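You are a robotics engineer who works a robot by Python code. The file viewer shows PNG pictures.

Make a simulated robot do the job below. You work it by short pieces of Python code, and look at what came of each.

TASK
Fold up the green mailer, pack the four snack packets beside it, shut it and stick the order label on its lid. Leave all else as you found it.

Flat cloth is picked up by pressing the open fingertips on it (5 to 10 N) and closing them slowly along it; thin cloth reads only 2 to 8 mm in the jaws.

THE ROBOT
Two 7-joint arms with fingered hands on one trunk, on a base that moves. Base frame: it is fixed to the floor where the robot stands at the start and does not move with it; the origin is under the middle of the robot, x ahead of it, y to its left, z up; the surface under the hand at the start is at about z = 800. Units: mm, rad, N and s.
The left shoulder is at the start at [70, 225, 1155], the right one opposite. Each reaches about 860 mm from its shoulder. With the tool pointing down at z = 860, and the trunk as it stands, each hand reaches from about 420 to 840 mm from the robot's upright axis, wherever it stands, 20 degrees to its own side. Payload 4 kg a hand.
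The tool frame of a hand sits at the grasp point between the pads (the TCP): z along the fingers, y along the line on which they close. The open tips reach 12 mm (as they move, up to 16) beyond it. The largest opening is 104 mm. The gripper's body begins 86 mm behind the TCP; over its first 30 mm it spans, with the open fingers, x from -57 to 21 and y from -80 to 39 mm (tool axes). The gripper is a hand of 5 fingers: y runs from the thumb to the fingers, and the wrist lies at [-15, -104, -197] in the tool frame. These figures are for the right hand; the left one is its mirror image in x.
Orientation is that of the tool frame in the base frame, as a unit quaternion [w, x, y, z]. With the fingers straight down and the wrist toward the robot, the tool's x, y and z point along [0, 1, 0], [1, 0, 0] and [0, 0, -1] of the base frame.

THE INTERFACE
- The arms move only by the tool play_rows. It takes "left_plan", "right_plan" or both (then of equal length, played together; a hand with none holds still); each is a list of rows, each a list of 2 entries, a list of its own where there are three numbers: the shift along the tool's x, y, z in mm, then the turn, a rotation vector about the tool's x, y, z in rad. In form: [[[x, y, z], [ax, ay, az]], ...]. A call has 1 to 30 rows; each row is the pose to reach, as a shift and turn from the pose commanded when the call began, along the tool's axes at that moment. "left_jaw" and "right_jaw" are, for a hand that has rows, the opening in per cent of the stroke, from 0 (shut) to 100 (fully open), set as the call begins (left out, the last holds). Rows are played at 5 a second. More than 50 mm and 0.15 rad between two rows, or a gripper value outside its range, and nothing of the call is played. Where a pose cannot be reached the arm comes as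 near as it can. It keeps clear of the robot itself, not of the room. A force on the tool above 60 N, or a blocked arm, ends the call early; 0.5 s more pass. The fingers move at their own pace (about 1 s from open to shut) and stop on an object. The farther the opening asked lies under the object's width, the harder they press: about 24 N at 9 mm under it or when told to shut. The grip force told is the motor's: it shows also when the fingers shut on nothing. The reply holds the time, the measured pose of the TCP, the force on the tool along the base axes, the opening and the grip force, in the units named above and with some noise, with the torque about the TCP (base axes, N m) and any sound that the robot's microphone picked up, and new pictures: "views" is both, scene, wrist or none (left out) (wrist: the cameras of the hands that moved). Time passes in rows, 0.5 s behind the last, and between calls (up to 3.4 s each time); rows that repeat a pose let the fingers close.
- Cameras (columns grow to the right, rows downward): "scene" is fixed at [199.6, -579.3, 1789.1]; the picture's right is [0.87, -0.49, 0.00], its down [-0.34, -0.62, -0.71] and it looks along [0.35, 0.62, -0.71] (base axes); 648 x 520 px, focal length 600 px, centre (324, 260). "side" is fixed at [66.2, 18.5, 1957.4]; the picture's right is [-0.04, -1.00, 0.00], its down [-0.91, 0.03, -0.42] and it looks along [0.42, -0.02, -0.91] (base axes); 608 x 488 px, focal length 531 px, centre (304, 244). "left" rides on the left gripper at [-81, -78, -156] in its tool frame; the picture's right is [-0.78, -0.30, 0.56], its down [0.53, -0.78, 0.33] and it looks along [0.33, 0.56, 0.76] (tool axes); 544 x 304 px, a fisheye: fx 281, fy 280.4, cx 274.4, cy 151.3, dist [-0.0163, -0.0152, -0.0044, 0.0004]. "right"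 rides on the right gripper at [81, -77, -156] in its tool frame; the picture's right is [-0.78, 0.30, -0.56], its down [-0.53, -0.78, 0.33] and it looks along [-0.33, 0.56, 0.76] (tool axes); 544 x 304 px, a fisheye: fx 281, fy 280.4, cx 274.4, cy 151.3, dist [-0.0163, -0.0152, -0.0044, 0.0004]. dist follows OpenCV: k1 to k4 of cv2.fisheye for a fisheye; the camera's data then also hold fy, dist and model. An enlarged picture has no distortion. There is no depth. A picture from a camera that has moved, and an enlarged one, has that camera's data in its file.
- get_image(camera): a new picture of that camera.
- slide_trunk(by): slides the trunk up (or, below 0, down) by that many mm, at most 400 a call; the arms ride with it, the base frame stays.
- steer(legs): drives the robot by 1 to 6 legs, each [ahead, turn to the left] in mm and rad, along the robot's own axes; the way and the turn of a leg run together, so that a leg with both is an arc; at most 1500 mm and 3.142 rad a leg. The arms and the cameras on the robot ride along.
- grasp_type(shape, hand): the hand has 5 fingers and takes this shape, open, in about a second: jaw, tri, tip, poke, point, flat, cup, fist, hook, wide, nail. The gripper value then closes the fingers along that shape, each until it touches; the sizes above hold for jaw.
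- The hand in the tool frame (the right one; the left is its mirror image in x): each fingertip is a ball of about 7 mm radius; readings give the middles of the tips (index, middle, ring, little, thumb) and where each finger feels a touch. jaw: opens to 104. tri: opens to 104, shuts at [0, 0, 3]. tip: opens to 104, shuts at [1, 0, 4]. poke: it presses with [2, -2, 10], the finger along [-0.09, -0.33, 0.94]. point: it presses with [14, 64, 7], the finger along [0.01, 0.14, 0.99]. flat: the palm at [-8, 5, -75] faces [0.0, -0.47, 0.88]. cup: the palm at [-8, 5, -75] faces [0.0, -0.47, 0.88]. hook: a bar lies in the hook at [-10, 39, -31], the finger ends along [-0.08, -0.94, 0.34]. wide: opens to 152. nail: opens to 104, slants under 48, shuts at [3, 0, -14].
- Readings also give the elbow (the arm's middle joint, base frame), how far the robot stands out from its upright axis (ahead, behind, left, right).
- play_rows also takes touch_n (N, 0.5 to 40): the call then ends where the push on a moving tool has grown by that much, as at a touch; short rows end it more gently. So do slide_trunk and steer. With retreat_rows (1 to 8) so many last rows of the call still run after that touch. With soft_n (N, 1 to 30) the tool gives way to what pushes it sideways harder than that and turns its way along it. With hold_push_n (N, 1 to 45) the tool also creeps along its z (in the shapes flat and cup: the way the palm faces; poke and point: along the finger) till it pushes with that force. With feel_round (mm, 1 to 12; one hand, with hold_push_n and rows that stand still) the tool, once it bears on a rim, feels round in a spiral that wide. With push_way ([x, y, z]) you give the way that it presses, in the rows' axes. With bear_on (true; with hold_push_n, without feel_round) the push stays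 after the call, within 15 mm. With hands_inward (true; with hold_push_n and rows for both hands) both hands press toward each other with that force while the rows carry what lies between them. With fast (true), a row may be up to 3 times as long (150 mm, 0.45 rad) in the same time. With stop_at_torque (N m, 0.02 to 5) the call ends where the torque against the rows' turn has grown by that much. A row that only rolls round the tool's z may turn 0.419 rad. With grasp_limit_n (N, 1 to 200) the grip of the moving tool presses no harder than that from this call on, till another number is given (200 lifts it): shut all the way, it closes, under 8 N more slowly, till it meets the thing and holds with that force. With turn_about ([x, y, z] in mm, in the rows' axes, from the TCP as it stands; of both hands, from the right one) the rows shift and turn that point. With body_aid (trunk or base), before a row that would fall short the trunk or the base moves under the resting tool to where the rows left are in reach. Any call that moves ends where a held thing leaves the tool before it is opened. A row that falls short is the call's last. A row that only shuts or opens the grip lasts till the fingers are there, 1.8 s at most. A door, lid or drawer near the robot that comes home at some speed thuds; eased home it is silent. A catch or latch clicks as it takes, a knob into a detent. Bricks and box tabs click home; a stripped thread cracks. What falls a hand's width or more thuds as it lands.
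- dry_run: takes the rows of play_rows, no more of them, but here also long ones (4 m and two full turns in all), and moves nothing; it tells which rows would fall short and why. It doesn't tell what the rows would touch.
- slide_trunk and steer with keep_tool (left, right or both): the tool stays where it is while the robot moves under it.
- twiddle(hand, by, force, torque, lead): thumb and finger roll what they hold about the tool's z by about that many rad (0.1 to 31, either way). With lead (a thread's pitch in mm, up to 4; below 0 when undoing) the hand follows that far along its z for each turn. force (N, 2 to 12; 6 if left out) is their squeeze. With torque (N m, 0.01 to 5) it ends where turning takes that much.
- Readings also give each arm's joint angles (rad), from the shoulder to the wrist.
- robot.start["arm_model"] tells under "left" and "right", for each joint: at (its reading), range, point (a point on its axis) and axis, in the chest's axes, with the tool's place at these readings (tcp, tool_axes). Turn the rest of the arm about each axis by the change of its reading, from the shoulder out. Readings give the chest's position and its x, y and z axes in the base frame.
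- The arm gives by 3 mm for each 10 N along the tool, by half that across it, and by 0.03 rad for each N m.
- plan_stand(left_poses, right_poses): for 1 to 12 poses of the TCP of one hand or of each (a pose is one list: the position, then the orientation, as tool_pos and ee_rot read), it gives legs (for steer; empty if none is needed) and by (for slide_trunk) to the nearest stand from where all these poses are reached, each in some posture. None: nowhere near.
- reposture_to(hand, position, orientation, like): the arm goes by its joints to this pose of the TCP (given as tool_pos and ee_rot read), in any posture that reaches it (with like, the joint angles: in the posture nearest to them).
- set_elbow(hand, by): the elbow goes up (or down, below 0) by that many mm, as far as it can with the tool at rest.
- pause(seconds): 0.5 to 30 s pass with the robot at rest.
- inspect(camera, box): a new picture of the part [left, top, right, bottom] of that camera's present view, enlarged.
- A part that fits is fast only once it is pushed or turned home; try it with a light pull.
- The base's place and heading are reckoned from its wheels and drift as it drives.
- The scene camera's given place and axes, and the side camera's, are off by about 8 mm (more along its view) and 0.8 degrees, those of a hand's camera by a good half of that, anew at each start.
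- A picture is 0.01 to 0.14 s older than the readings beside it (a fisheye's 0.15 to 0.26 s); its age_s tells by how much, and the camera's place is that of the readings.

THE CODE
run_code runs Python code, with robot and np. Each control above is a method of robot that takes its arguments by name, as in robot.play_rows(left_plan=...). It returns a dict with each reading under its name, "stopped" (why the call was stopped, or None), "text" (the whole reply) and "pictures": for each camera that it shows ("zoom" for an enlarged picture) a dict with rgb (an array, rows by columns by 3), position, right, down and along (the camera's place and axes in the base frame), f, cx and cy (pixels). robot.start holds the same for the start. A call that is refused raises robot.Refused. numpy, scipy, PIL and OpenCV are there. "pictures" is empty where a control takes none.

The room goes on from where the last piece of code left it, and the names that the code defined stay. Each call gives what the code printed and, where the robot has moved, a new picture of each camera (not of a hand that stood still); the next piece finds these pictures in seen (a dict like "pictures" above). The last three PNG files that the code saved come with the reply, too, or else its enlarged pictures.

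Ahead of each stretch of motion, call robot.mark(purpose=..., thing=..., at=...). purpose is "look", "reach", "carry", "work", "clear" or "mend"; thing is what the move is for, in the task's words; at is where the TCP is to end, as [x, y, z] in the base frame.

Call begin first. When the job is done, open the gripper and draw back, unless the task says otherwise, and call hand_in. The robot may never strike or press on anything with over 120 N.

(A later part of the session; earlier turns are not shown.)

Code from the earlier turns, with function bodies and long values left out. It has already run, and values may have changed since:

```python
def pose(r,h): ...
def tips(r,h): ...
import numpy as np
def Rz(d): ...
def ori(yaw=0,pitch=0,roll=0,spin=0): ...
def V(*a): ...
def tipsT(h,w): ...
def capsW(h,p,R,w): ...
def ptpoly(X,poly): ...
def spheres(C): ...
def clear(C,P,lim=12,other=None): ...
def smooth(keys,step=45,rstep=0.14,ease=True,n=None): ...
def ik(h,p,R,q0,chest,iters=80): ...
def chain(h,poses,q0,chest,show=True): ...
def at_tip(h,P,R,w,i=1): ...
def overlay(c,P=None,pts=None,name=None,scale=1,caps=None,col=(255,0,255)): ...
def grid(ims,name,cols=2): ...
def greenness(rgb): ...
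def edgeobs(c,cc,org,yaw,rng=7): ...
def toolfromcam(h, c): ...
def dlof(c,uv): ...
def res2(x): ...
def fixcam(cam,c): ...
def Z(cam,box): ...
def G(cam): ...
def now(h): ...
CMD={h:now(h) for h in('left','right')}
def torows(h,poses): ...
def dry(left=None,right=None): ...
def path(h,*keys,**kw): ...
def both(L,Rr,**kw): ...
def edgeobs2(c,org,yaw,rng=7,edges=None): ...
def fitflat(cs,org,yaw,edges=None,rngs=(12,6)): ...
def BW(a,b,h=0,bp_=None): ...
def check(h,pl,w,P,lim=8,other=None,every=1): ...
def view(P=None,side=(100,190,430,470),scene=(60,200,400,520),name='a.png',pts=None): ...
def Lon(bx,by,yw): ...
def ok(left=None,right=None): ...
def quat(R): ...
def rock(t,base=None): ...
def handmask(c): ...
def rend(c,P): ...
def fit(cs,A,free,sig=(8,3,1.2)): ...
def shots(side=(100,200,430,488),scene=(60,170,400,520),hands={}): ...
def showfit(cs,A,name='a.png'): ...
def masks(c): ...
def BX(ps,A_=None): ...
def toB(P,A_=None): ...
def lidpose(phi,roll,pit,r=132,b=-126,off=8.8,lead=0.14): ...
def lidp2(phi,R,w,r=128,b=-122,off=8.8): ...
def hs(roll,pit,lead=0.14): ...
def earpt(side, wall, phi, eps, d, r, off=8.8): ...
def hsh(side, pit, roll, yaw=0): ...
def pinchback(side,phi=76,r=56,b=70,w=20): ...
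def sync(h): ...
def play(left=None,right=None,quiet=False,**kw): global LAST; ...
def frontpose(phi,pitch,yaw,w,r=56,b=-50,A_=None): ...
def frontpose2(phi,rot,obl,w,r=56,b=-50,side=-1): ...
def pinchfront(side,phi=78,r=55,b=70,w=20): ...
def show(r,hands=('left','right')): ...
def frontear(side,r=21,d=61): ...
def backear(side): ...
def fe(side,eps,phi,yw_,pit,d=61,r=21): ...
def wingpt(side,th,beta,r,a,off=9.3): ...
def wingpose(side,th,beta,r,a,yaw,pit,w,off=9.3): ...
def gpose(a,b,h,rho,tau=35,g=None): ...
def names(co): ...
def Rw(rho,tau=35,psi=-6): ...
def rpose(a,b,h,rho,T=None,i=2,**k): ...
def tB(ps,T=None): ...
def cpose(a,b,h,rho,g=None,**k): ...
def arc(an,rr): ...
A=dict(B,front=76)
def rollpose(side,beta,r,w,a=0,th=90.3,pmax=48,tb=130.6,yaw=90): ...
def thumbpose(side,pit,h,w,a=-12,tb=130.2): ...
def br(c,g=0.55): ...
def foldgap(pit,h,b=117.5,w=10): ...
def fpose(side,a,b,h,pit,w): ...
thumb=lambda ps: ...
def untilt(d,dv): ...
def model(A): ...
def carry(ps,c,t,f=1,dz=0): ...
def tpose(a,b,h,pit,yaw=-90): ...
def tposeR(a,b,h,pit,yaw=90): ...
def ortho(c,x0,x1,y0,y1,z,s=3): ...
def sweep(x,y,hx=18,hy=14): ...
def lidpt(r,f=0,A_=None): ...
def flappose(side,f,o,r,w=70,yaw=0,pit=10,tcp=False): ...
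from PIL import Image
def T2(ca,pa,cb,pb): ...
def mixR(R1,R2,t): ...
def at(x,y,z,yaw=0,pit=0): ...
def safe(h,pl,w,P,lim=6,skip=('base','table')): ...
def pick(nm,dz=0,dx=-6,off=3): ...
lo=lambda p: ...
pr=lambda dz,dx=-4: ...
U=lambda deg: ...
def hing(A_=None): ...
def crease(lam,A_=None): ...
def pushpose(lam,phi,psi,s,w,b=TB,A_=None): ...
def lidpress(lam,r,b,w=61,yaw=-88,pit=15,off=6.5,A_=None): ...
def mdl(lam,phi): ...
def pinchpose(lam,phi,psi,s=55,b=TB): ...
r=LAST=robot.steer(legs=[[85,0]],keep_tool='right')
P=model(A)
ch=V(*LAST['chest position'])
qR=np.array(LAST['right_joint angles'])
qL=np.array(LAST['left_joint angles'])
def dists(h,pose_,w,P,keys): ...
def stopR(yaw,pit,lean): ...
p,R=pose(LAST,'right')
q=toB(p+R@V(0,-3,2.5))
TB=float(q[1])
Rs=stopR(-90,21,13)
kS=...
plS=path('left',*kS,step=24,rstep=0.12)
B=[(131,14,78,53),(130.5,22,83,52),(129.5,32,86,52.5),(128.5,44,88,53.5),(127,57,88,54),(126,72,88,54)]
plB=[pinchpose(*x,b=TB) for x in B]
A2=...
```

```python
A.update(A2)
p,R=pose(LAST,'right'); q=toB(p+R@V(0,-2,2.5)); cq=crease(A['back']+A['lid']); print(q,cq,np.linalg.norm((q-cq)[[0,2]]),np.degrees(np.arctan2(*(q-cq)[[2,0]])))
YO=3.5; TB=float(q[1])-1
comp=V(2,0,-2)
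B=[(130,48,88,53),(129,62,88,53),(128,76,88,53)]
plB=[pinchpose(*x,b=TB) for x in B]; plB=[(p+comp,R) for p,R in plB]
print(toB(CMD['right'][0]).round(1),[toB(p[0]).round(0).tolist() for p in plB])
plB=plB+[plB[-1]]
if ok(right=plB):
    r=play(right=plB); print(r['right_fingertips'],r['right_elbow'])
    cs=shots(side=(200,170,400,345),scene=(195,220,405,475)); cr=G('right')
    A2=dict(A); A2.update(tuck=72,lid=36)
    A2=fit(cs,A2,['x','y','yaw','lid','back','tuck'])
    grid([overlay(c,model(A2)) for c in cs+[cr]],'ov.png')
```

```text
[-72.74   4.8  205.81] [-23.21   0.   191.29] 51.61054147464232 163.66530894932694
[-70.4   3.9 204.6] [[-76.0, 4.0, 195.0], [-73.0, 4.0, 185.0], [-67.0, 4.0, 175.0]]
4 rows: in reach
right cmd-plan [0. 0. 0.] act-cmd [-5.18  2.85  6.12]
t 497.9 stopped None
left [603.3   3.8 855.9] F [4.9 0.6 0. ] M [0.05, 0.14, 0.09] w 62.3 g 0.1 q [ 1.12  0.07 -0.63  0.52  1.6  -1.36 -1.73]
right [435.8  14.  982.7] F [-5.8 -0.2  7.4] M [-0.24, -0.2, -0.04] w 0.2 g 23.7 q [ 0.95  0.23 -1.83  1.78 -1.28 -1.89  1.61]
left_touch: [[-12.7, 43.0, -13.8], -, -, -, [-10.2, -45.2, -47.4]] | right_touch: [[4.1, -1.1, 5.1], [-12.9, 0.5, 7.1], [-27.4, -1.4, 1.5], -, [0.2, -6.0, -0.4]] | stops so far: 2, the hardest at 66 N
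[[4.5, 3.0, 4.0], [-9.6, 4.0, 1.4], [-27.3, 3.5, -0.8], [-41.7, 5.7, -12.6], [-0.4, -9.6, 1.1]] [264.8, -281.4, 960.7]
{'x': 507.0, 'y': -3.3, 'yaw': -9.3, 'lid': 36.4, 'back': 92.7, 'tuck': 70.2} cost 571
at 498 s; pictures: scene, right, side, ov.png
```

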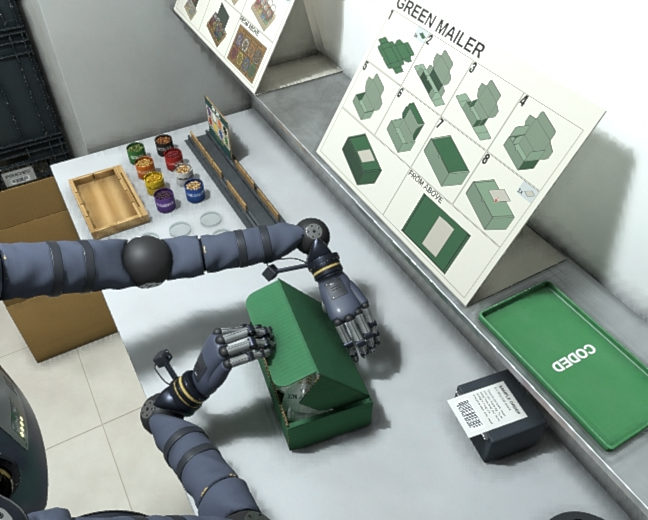

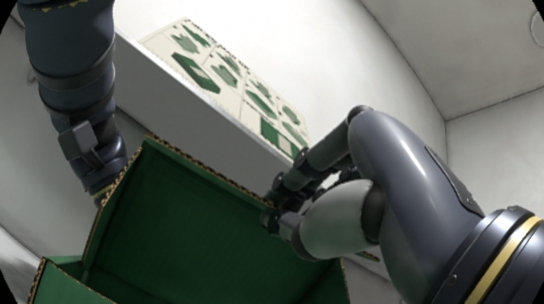

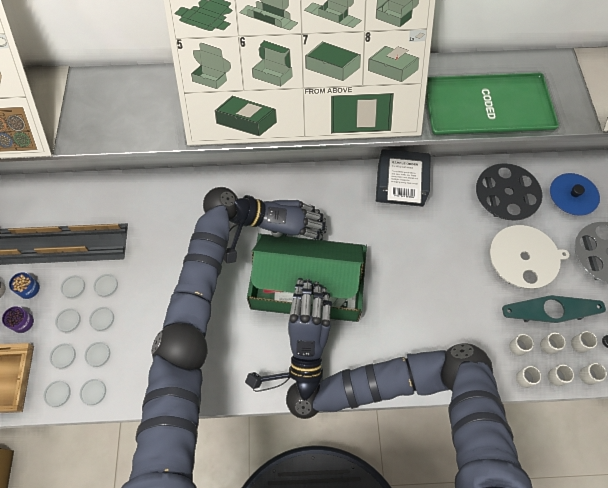

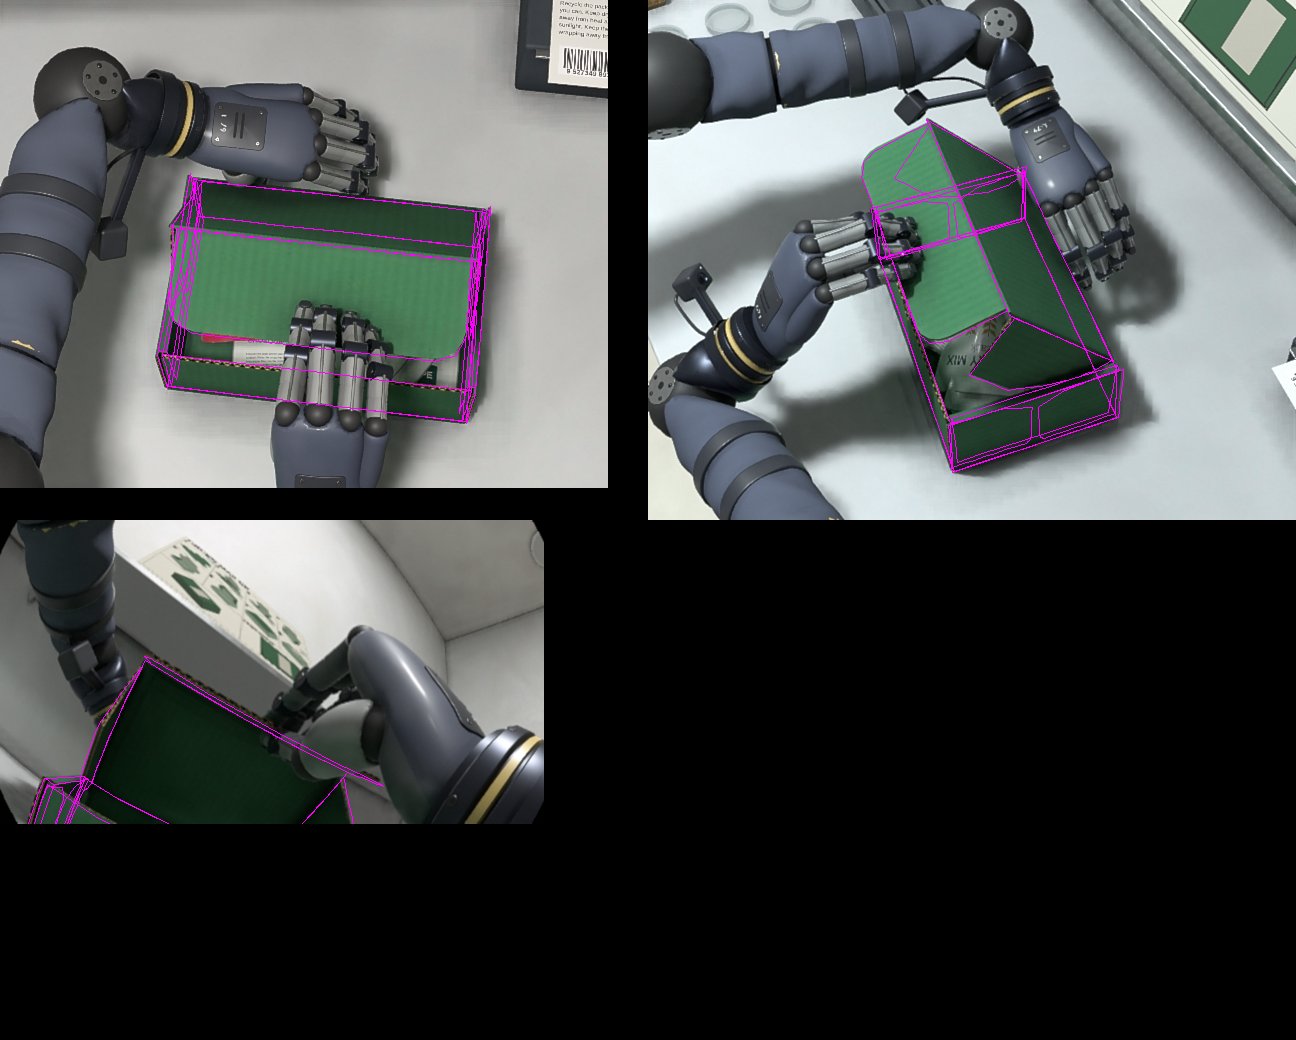

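```python
A.update(A2)
def pushpose(lam,phi,psi,s,rho,w=30,comp=V(4,0,-3)):
    R=ori(YO,psi); t=tipsT('right',w)[1].copy(); t[0]=0; t[2]=3.5
    return BX((crease(lam)+s*U(lam+phi)+rho*U(lam+phi-90)+V(0,TB,0)+comp-R@t,R))
t_=toB(tips(LAST,'right')); cq=crease(A['back']+A['lid']); u=U(A['back']+A['lid']+A['tuck'])
print([( round((x-cq)@u,1), round((x-cq)@V(u[2],0,-u[0]),1)) for x in t_])
YO=2.5
Cc=[(129.5,74,87,52,6.5),(130.5,81,84,51,6.8),(133,87,79,50,7.3),(137,92,73,48.5,8),(141,97,67,47,8.7),(144.5,101,62,45.5,9.2)]
plC=[pushpose(*x) for x in Cc]; plC.append(plC[-1]); plC.append(plC[-1])
print(toB(CMD['right'][0]).round(0),[toB(p[0]).round(0).tolist() for p in plC])
for x,p in zip(Cc,plC): print(clear(capsW('right',*p,30),{k:v for k,v in mdl(x[0],x[1]).items() if k!='tuck'},15),end=' ')
ok(right=plC)
```

```text
[(np.float64(48.6), np.float64(6.8)), (np.float64(49.8), np.float64(8.4)), (np.float64(50.9), np.float64(8.4)), (np.float64(60.2), np.float64(14.3)), (np.float64(55.5), np.float64(-4.1))]
[-67.   4. 175.] [[-73.0, 4.0, 153.0], [-73.0, 4.0, 146.0], [-75.0, 3.0, 136.0], [-80.0, 3.0, 125.0], [-83.0, 3.0, 115.0], [-85.0, 3.0, 106.0], [-85.0, 3.0, 106.0], [-85.0, 3.0, 106.0]]
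['table:wrist 14'] [] [] [] ['front:t3 12'] ['front:t3 10'] 8 rows: in reach
at 498 s; pictures: scene, side
```

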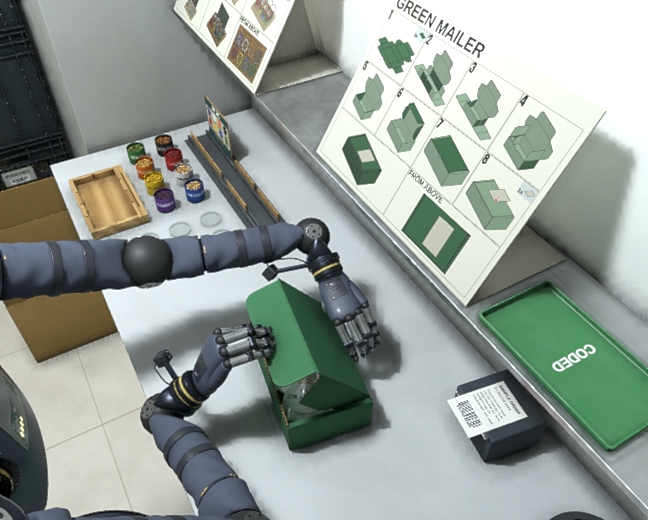

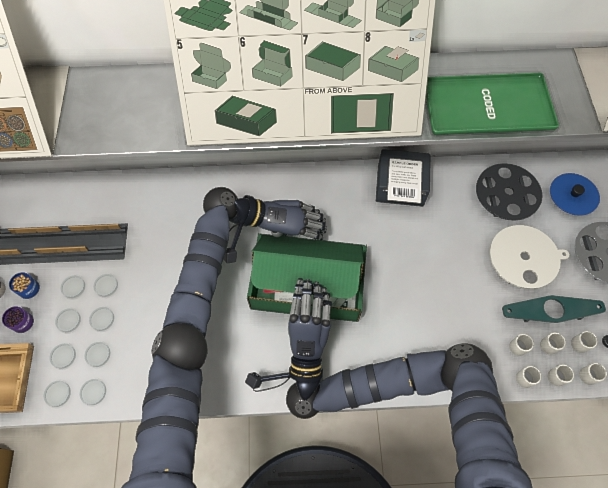

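```python
Cc=[(129.5,72,84,50,7.5),(130.5,80,80,49,7.5),(133,87,76,48,7.8),(137,92,71,47,8.3),(141,97,66,45.5,8.8),(144.5,101,62,44.5,9.2)]
plC=[pushpose(*x) for x in Cc]; plC.append(plC[-1])
if ok(right=plC):
    robot.mark(purpose='work',thing='lid and tuck flap of the green mailer',at=plC[-1][0].tolist())
    r=play(right=plC,right_jaw=29,grasp_limit_n=200); print(r['right_fingertips'],r['right_elbow'])
    cs=shots(side=(220,210,390,345),scene=(215,270,395,465)); cr=G('right')
    A2=dict(A); A2.update(tuck=100,lid=52)
    A2=fit(cs,A2,['x','y','yaw','lid','back','tuck','front'])
    grid([overlay(c,model(A2)) for c in cs+[cr]]+[Image.fromarray(cs[1]['rgb'])],'ov.png')
```

```text
7 rows: in reach
right cmd-plan [0. 0. 0.] act-cmd [-2.    0.78  0.62]
t 499.8 stopped None
left [602.3   3.9 855.1] F [ 2.   0.9 -0.1] M [-0.03, 0.12, 0.11] w 58.8 g 0.9 q [ 1.12  0.07 -0.63  0.52  1.6  -1.36 -1.73]
right [421.9  14.3 909.3] F [-2.6  0.2  2.9] M [0.0, -0.08, -0.03] w 31.2 g 0.0 q [ 0.62  0.23 -1.52  1.9  -1.11 -1.69  1.44]
left_touch: [[-12.9, 42.6, -13.5], -, -, -, -] | right_touch: [-, [-14.2, 21.2, 12.0], -, -, -] | stops so far: 2, the hardest at 66 N
[[5.8, 22.6, 3.7], [-10.7, 22.9, 4.1], [-27.8, 22.1, -0.2], [-43.1, 26.1, -12.2], [0.8, -23.4, 2.6]] [191.9, -283.4, 894.8]
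{'x': 507.1, 'y': -3.5, 'yaw': -9.0, 'lid': 53.9, 'back': 92.0, 'tuck': 102.8, 'front': 90.6} cost 150
at 500 s; pictures: scene, right, left, side, ov.png
```

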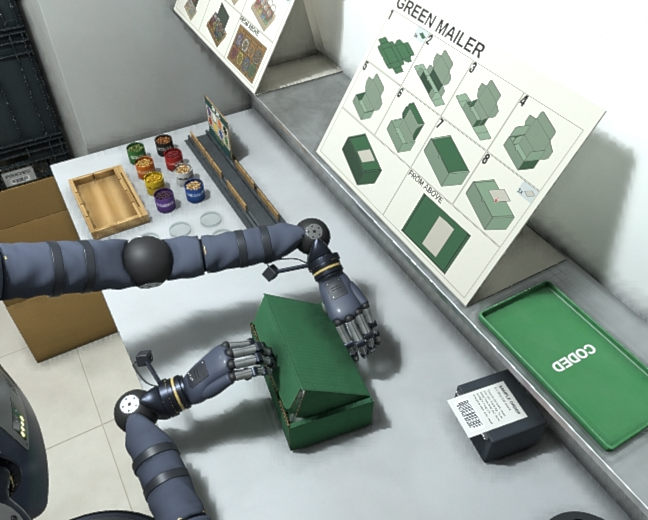

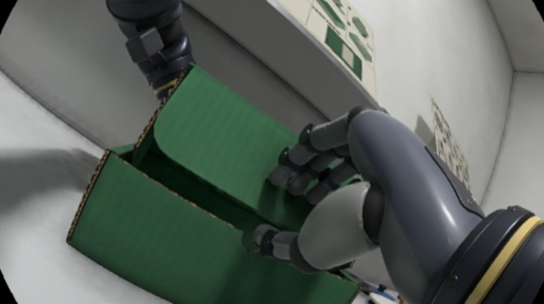

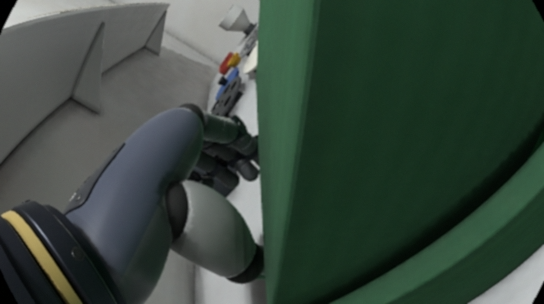

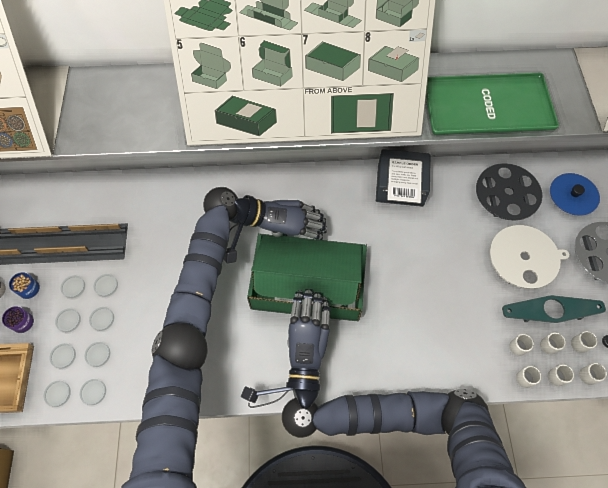

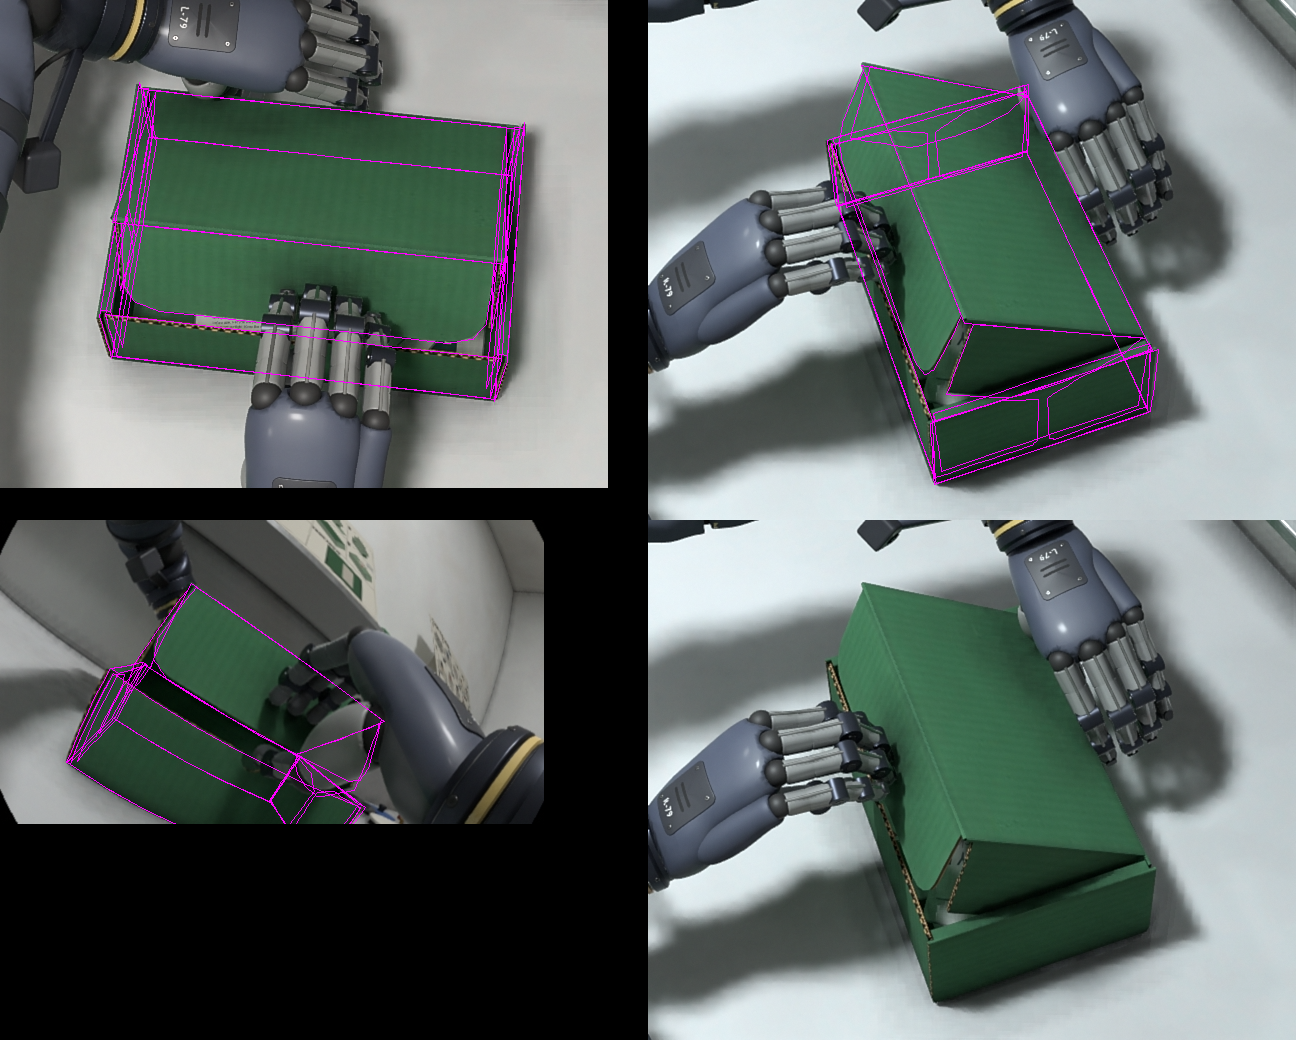

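```python
A.update(A2)
t_=toB(tips(LAST,'right')); cq=crease(A['back']+A['lid']); u=U(A['back']+A['lid']+A['tuck'])
print('s,n',[( round(float((x-cq)@u),1), round(float((x-cq)@V(u[2],0,-u[0])),1)) for x in t_], 'tip',(cq+72*u).round(1))
pb,Rb_=CMD['right']
mv=lambda da,dh: (pb+Rz(A['yaw'])@V(da,0,dh),Rb_)
pl=[mv(2,-6),mv(2.5,-13),mv(1.5,-19),mv(0.5,-23),mv(0.5,-23)]
if ok(right=pl):
    r=play(right=pl); print(r['right_elbow'])
    cs=shots(side=(220,210,390,345),scene=(215,270,395,465)); cr=G('right')
    A2=dict(A); A2.update(tuck=106,lid=62)
    A2=fit(cs,A2,['x','y','yaw','lid','back','tuck','front'],sig=(3,1.2))
    grid([Image.fromarray(c['rgb']) for c in cs]+[overlay(cr,model(A2))],'ov.png')
```

```text
s,n [(41.9, 9.2), (41.4, 8.2), (41.4, 12.0), (35.9, 22.9), (87.4, 15.2)] tip [-75.8   0.   94.5]
5 rows: in reach
right cmd-plan [0. 0. 0.] act-cmd [-2.79  0.75  3.52]
t 501.2 stopped None
left [602.3   3.9 855. ] F [2.6 0.3 2.1] M [-0.02, 0.06, 0.07] w 58.8 g 0.2 q [ 1.11  0.07 -0.63  0.52  1.6  -1.36 -1.73]
right [421.6  14.2 889.2] F [-3.   0.2  1.9] M [-0.01, -0.09, 0.04] w 28.9 g 0.0 q [ 0.59  0.24 -1.53  1.85 -1.14 -1.67  1.5 ]
left_touch: [[-13.1, 41.6, -12.8], -, -, -, -] | right_touch: [[5.5, 24.5, 12.2], -, -, -, -] | stops so far: 2, the hardest at 66 N
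[186.1, -286.6, 888.5]
{'x': 507.1, 'y': -3.5, 'yaw': -9.0, 'lid': 55.1, 'back': 92.0, 'tuck': 111.1, 'front': 92.1} cost 273
at 501 s; pictures: scene, right, side, ov.png
```

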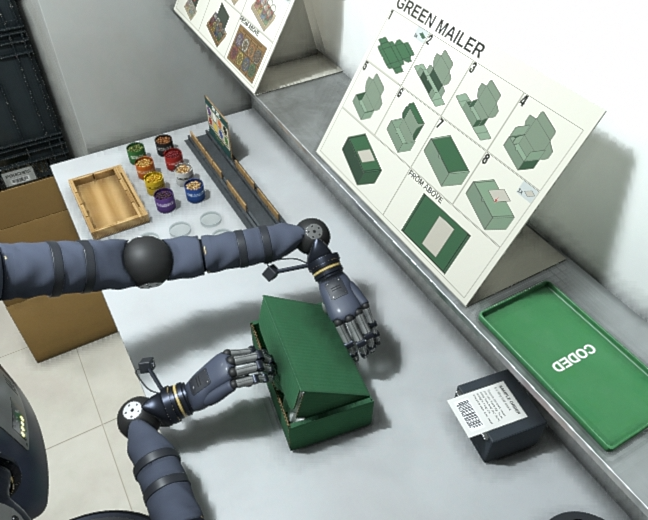

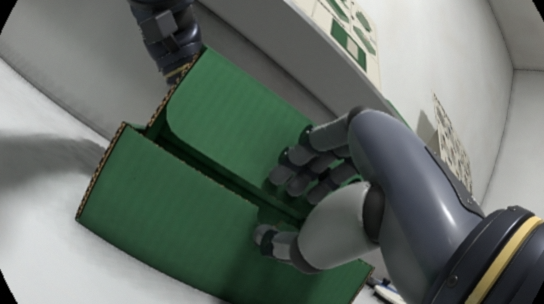

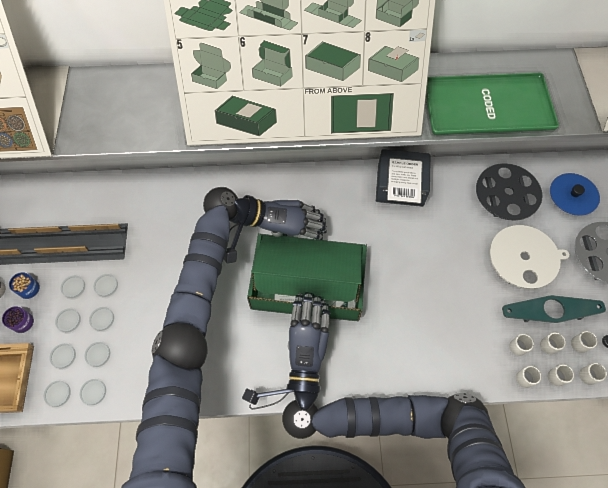

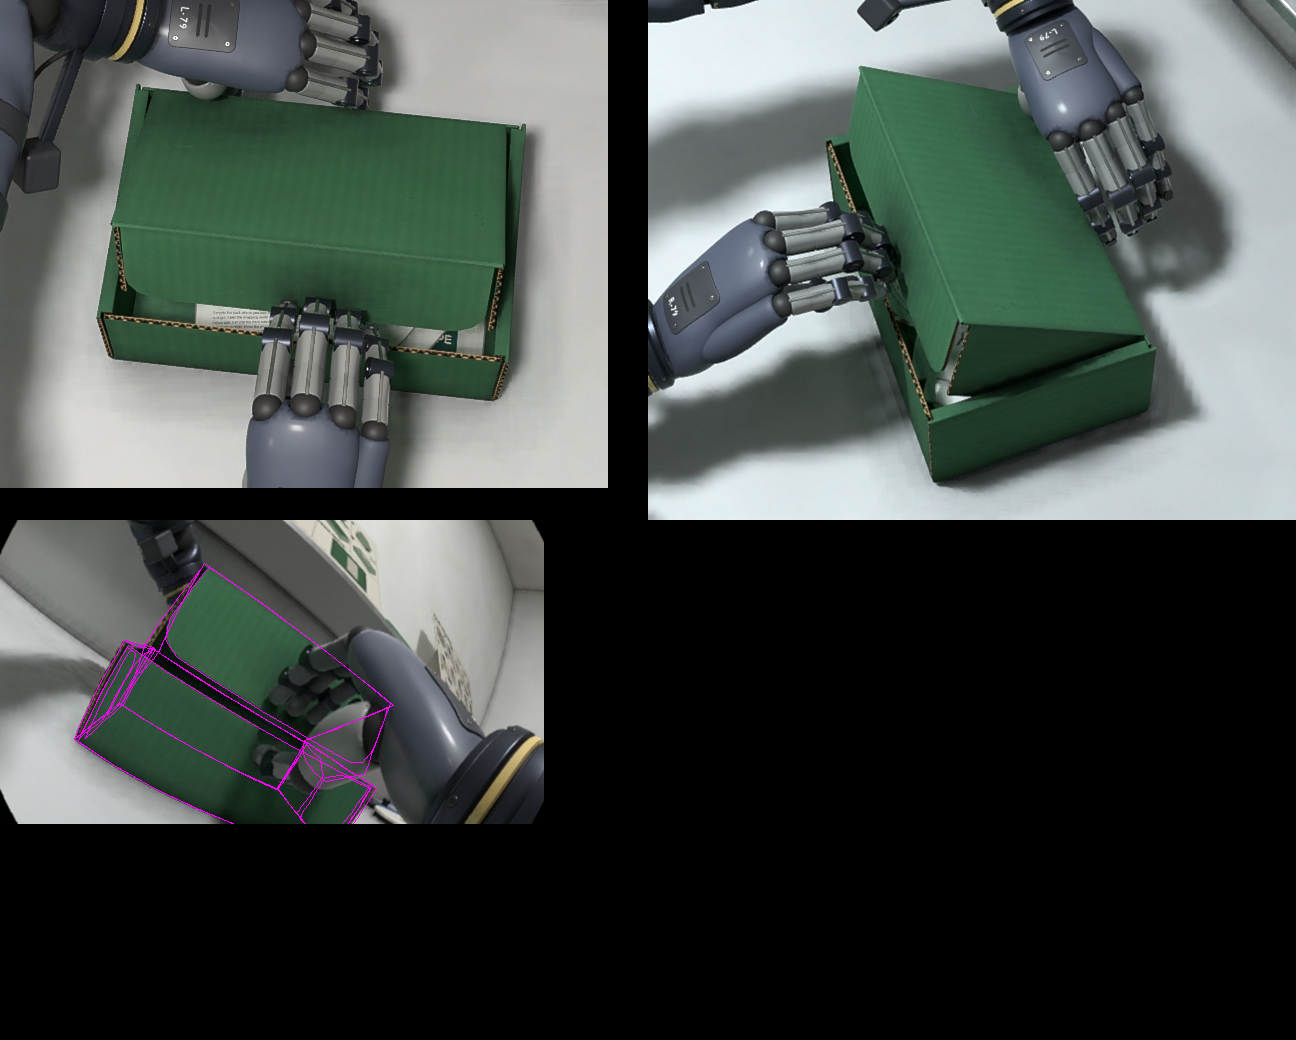

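```python
A.update(A2); lamN=A['back']+A['lid']; P=model(A)
pL,RL=pose(LAST,'left'); tl=np.array(LAST['left_fingertips'])
print('index',toB(pL+RL@tl[0]).round(1),'thumb',toB(pL+RL@tl[4]).round(1),'contact',toB(pL+RL@V(-13.1,41.6,-12.8)).round(1),'hinge',hing().round(1),'cmd',CMD['left'][0],pL)
ti=V(-6,36.7,3.3)
def Lidx(Pt,pit,lean,b=-14):
    R=stopR(-90,pit,lean); return BX((Pt+V(0,b,0)-R@ti,R))
H0=hing(); i0=toB(pL+RL@tl[0]); i0[1]=0
rho=9.0
onlid=lambda lam,r,rho=9.0: hing()+r*U(lam)+rho*U(lam-90)
plT=[Lidx(i0+V(-0.3,0,4),14,13),Lidx(i0+V(-0.8,0,8.5),7,13),Lidx(H0+rho*U(0)+V(0,0,-1),1,13),Lidx(H0+rho*U(45),-1,12),Lidx(onlid(lamN,12),-1,11),Lidx(onlid(lamN,30),-1,10),Lidx(onlid(lamN,52),-1,9),Lidx(onlid(lamN,72),-1,8)]
Rcaps=capsW('right',*pose(LAST,'right'),30)
for p in plT:
    print(toB(p[0]+p[1]@ti).round(1),{k:v[0] for k,v in dists('left',p,60,P,['back','lid','outL']).items() if k in('i2','i3','t1','t2','t3','m3')},clear(capsW('left',*p,60),{},40,Rcaps))
ok(left=plT)
```

```text
index [ 86.1 -12.3  61. ] thumb [97.3 55.8 37.9] contact [ 74.7 -12.4  76.6] hinge [73.7  0.  78. ] cmd [603.16   3.19 855.7 ] [602.3   3.9 855. ]
[ 85.8 -14.   65. ] {'i2': ['back:i2 -0', 'lid:i2 -0'], 'i3': ['back:i3 1', 'lid:i3 1'], 'm3': ['back:m3 18', 'lid:m3 18'], 't1': ['back:t1 13', 'lid:t1 10'], 't2': ['back:t2 3', 'lid:t2 3'], 't3': ['back:t3 8', 'lid:t3 11']} []
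[ 85.3 -14.   69.5] {'i2': ['back:i2 1', 'lid:i2 1'], 'i3': ['back:i3 1', 'lid:i3 1'], 'm3': ['back:m3 18', 'lid:m3 18'], 't1': ['lid:t1 20'], 't2': ['back:t2 5', 'lid:t2 5'], 't3': ['back:t3 7', 'lid:t3 7']} []
[ 82.7 -14.   77. ] {'i2': ['back:i2 5', 'lid:i2 5'], 'i3': ['back:i3 0', 'lid:i3 0'], 'm3': ['back:m3 17', 'lid:m3 17'], 't2': ['back:t2 12', 'lid:t2 12'], 't3': ['back:t3 6', 'lid:t3 6']} []
[ 80.1 -14.   84.3] {'i2': ['back:i2 11', 'lid:i2 10'], 'i3': ['back:i3 1', 'lid:i3 1'], 'm3': ['back:m3 17', 'lid:m3 17'], 't2': ['back:t2 20', 'lid:t2 19'], 't3': ['back:t3 6', 'lid:t3 6']} []
[ 68.5 -14.   92. ] {'i2': ['back:i2 20', 'lid:i2 10'], 'i3': ['back:i3 6', 'lid:i3 0'], 'm3': ['back:m3 12', 'lid:m3 12'], 't2': ['lid:t2 19'], 't3': ['back:t3 8', 'lid:t3 6']} []
[ 53.4 -14.  101.8] {'i2': ['lid:i2 10'], 'i3': ['back:i3 23', 'lid:i3 0'], 'm3': ['back:m3 18', 'lid:m3 12'], 't2': ['lid:t2 19'], 't3': ['back:t3 22', 'lid:t3 6']} []
[ 34.9 -14.  113.7] {'i2': ['lid:i2 10'], 'i3': ['lid:i3 0'], 'm3': ['lid:m3 11'], 't2': ['lid:t2 19'], 't3': ['lid:t3 6']} []
[ 18.1 -14.  124.6] {'i2': ['lid:i2 11'], 'i3': ['lid:i3 0'], 'm3': ['lid:m3 11'], 't2': ['lid:t2 20'], 't3': ['lid:t3 6']} []
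8 rows: in reach
at 501 s; pictures: scene, side
```

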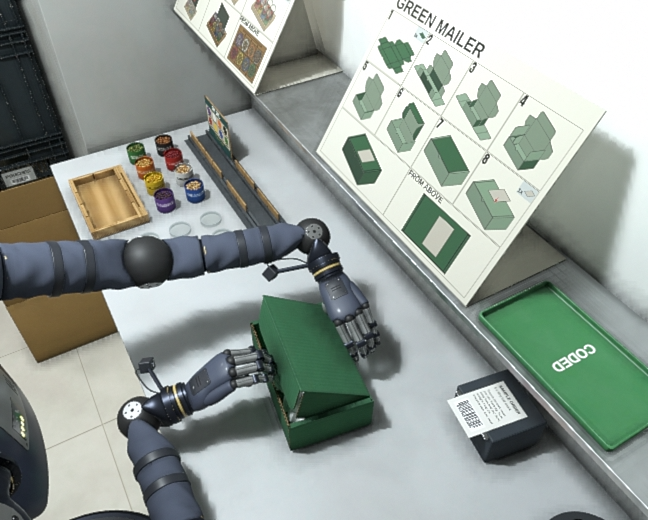

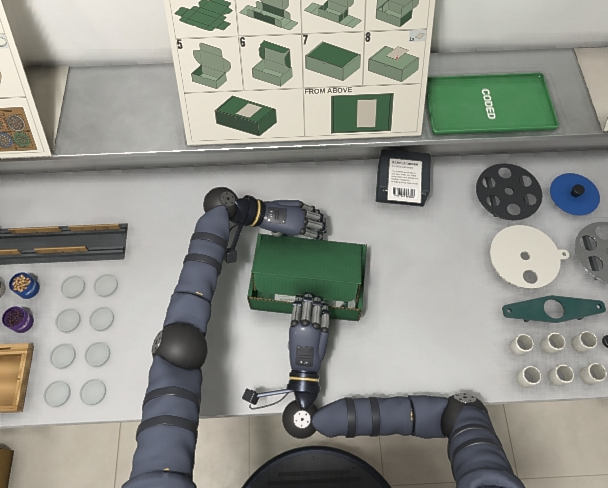

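```python
plT[3]=Lidx(H0+10*U(40),-1,12); plT[4]=Lidx(onlid(lamN,10,10),-1,11); plT[5]=Lidx(onlid(lamN,30,9.7),-1,10); plT[6]=Lidx(onlid(lamN,52,9.4),-1,9)
robot.mark(purpose='work',thing='lid of the green mailer',at=plT[-1][0].tolist())
r=play(left=plT)
cs=shots(side=(220,210,390,345),scene=(215,270,395,465)); cr=G('right')
A2=fit(cs,A,['x','y','yaw','lid','back','tuck'],sig=(3,1.2))
lm=A2['back']+A2['lid']; print('tip',(crease(lm,A2)+72*U(lm+A2['tuck'])).round(1))
grid([Image.fromarray(c['rgb']) for c in cs]+[overlay(cr,model(A2))],'ov.png')
```

```text
left cmd-plan [0. 0. 0.] act-cmd [ 1.82  0.   -0.22]
t 503.3 stopped None
left [535.7  15.2 930.8] F [ 4.4 -1.3  2.8] M [-0.12, -0.05, 0.16] w 60.2 g 0.0 q [ 1.13  0.26 -0.85  1.24  1.4  -1.47 -1.01]
right [421.2  14.  887.9] F [-4.1  1.5 -0.2] M [0.06, 0.04, -0.03] w 29.5 g 0.1 q [ 0.59  0.23 -1.53  1.85 -1.13 -1.67  1.5 ]
left_touch: [[-8.8, 39.8, 12.4], -, -, -, -] | right_touch: [-, [-10.3, 45.5, -68.3], -, -, [-3.3, -25.2, 11.0]] | stops so far: 2, the hardest at 66 N
{'x': 497.3, 'y': -2.8, 'yaw': -10.8, 'lid': 48.7, 'back': 92.8, 'tuck': 47.7} cost 57
tip [-115.1    0.   159.1]
at 503 s; pictures: scene, left, side, ov.png
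```

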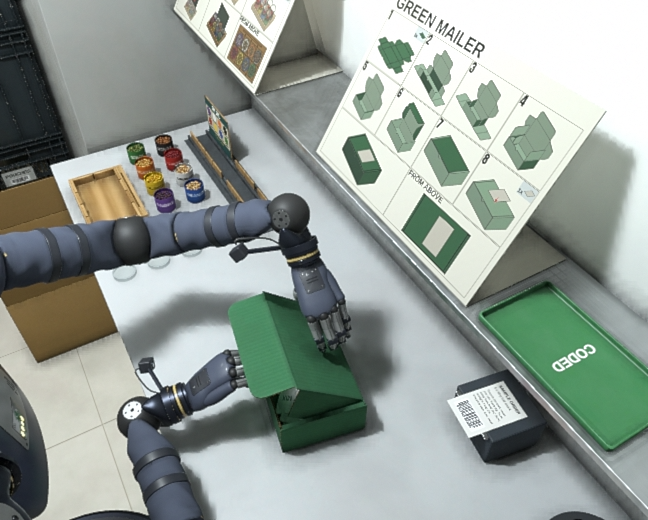

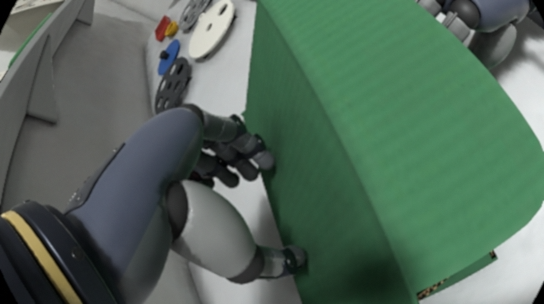

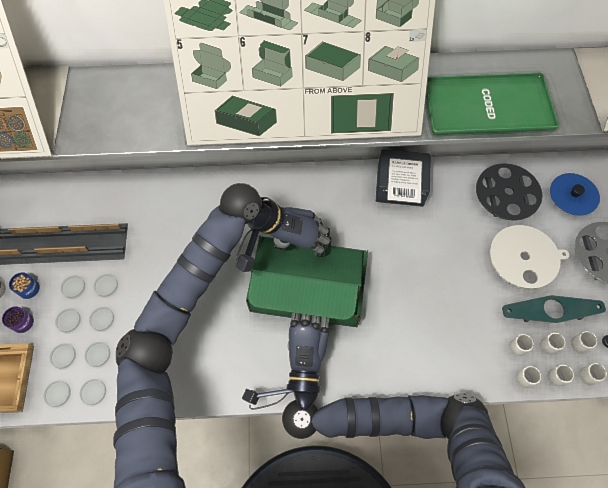

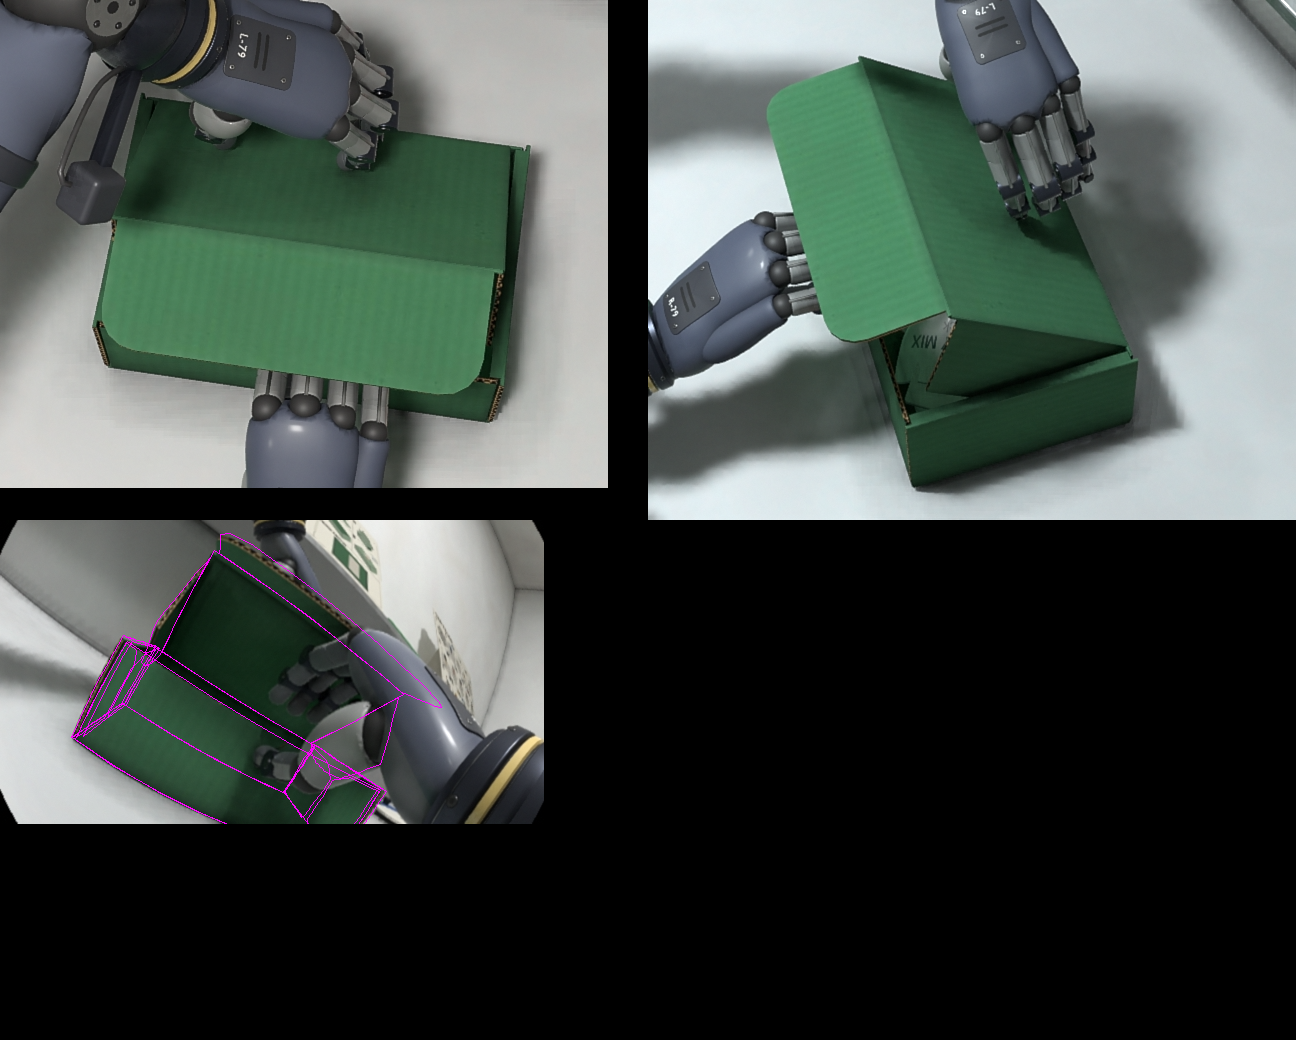

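```python
A.update(A2); lamN=A['back']+A['lid']; P=model(A)
pR,RR=pose(LAST,'right'); print('R tips',toB(tips(LAST,'right')).round(0).tolist(),'knuckle',toB(pR+RR@V(-10.3,45.5,-68.3)).round(0))
pL,RL=pose(LAST,'left'); tl=np.array(LAST['left_fingertips']); q=toB(pL+RL@tl[0])-hing(); print('L index r,n',q@U(lamN),q@U(lamN-90),q[1], 'box-rel R yaw',(Rz(-A['yaw'])@CMD['right'][1])[:,0])
tm=V(0,22.5,3.8)
def Rtip(a_,h_,psi,b=6,yo=2):
    R=ori(yo,psi); return BX((V(a_,b,h_)-R@tm,R))
ks=[Rtip(-85,99,56,yo=4),Rtip(-125,102,40,yo=3),Rtip(-148,125,27),Rtip(-146,165,22),Rtip(-125,186,24),Rtip(-103,182,26)]
plX=path('right',*ks,step=24,rstep=0.13)
for phi in (48,60):
    print(phi); check('right',plX,30,mdl(lamN,phi),lim=10)
print(len(plX)); ok(right=plX)
```

```text
R tips [[-63.0, 9.0, 105.0], [-63.0, -8.0, 104.0], [-66.0, -25.0, 106.0], [-73.0, -41.0, 115.0], [-86.0, 2.0, 63.0]] knuckle [-116.  -11.  159.]
L index r,n 60.713151719656956 10.67609944947966 -11.914769495367544 box-rel R yaw [-0.07  1.    0.  ]
48
0 [412.  18. 885.] ['tuck:m1 4']
1 [398.  21. 884.] ['tuck:m1 7']
2 [381.  25. 886.] ['tuck:m1 9']
60
0 [412.  18. 885.] ['tuck:m1 -8']
1 [398.  21. 884.] ['tuck:m1 -5']
2 [381.  25. 886.] ['tuck:m1 -1']
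3 [363.  28. 890.] ['tuck:m1 9']
11
11 rows: right hand would fall short: row 8, 9, 10 (row 8: the arm would meet the robot's body; short by 24.0 mm and 0.035 rad; another posture of the arm reaches the last pose; with body_aid the robot looks for a place from which the rows are in reach)
right
at 503 s; pictures: scene, side
```

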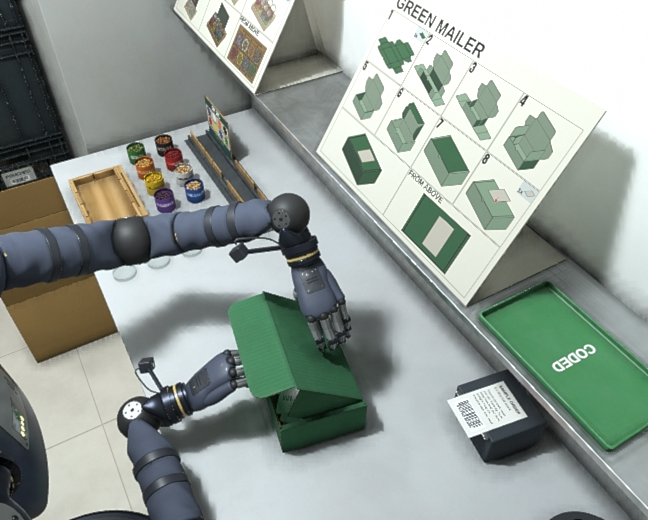

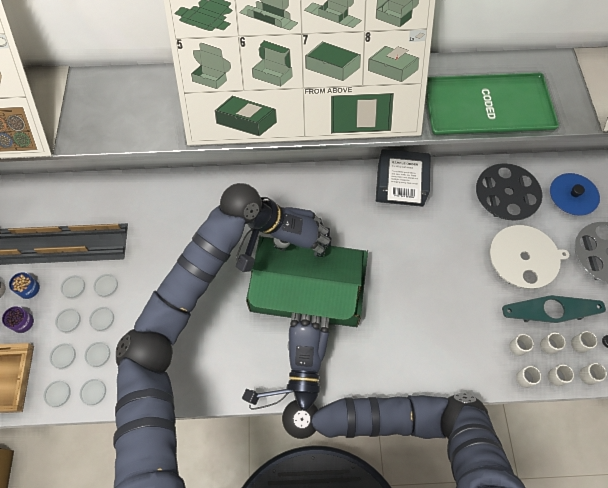

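```python
for yo,b_,ps_ in [(10,0,14),(16,-5,14),(22,-8,16)]:
    ks=[Rtip(-85,99,56,yo=4),Rtip(-122,101,40,yo=yo*0.6,b=b_*0.5),Rtip(-142,122,ps_+8,yo=yo,b=b_),Rtip(-138,160,ps_,yo=yo,b=b_),Rtip(-120,182,ps_,yo=yo*0.8,b=b_*0.5),Rtip(-102,180,ps_+4,yo=yo*0.5,b=4)]
    plX=path('right',*ks,step=24,rstep=0.13)
    print('--',yo); check('right',plX,30,mdl(lamN,50),lim=9)
    if ok(right=plX): break
```

```text
-- 10
0 [412.  18. 885.] ['tuck:m1 2']
1 [399.  21. 884.] ['tuck:m1 4']
2 [383.  21. 885.] ['tuck:m1 7']
12 rows: right hand would fall short: row 9, 10, 11, 12 (row 9: the arm would meet the robot's body; short by 15.0 mm and 0.035 rad; another posture of the arm reaches the last pose; with body_aid the robot looks for a place from which the rows are in reach)
right 
-- 16
0 [412.  18. 885.] ['tuck:m1 2']
1 [398.  21. 884.] ['tuck:m1 5']
2 [383.  20. 885.] ['tuck:m1 7']
7 [336.  16. 942.] ['tuck:r2 8']
12 rows: right hand would fall short: row 9, 10, 11, 12 (row 9: the arm would meet the robot's body; short by 4.0 mm and 0.017 rad; another posture of the arm reaches the last pose; with body_aid the robot looks for a place from which the rows are in reach)
right 
-- 22
0 [411.  19. 885.] ['tuck:m1 2']
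1 [398.  21. 884.] ['tuck:m1 5']
2 [383.  20. 885.] ['tuck:m1 7']
3 [367.  17. 888.] ['tuck:m1 9']
7 [336.  11. 944.] ['tuck:r3 7']
12 rows: in reach
at 503 s; pictures: scene, side
```

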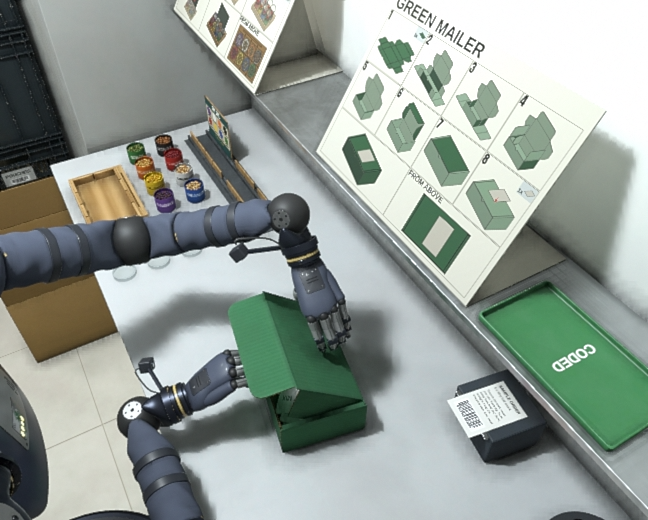

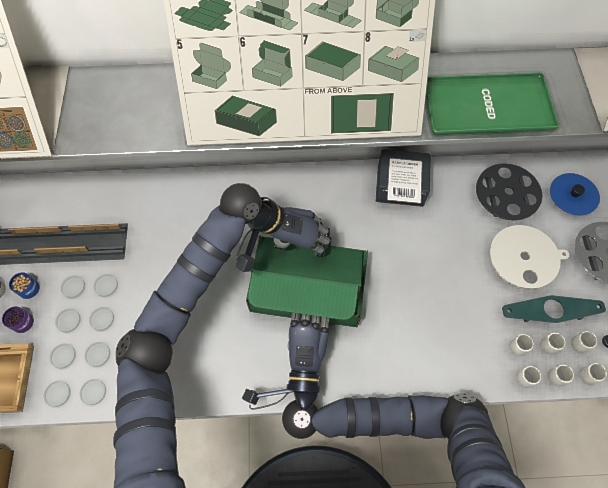

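```python
robot.mark(purpose='mend',thing='tuck flap of the green mailer',at=plX[-1][0].tolist())
r=play(right=plX); print(r['right_elbow'])
cs=shots(side=(220,210,390,345),scene=(205,265,385,465)); cl=Z('left',(200,0,544,304))
A2=fit(cs,A,['x','y','yaw','lid','back','tuck'])
lm=A2['back']+A2['lid']; print('tip',(crease(lm,A2)+72*U(lm+A2['tuck'])).round(1))
grid([overlay(c,model(A2)) for c in cs+[cl]],'ov.png')
```

```text
right cmd-plan [0. 0. 0.] act-cmd [ 0.92 -0.84  0.52]
t 507.0 stopped None
left [534.6  14.  928.9] F [ 1.1 -1.   1.2] M [-0.03, 0.05, 0.03] w 60.1 g 0.0 q [ 1.13  0.26 -0.85  1.23  1.4  -1.48 -1.02]
right [376.3  19.4 978.1] F [-0.5 -1.1  0.7] M [-0.03, -0.03, -0.01] w 27.2 g 0.0 q [ 0.55 -0.07 -0.94  2.25 -0.43 -1.99  0.69]
left_touch: [[-10.2, 40.3, 11.9], -, -, -, -] | stops so far: 2, the hardest at 66 N
[185.9, -188.1, 879.5]
{'x': 489.2, 'y': -1.0, 'yaw': -11.9, 'lid': 45.6, 'back': 92.5, 'tuck': 48.4} cost 78
tip [-109.3    0.   169.3]
at 507 s; pictures: scene, right, side, ov.png
```

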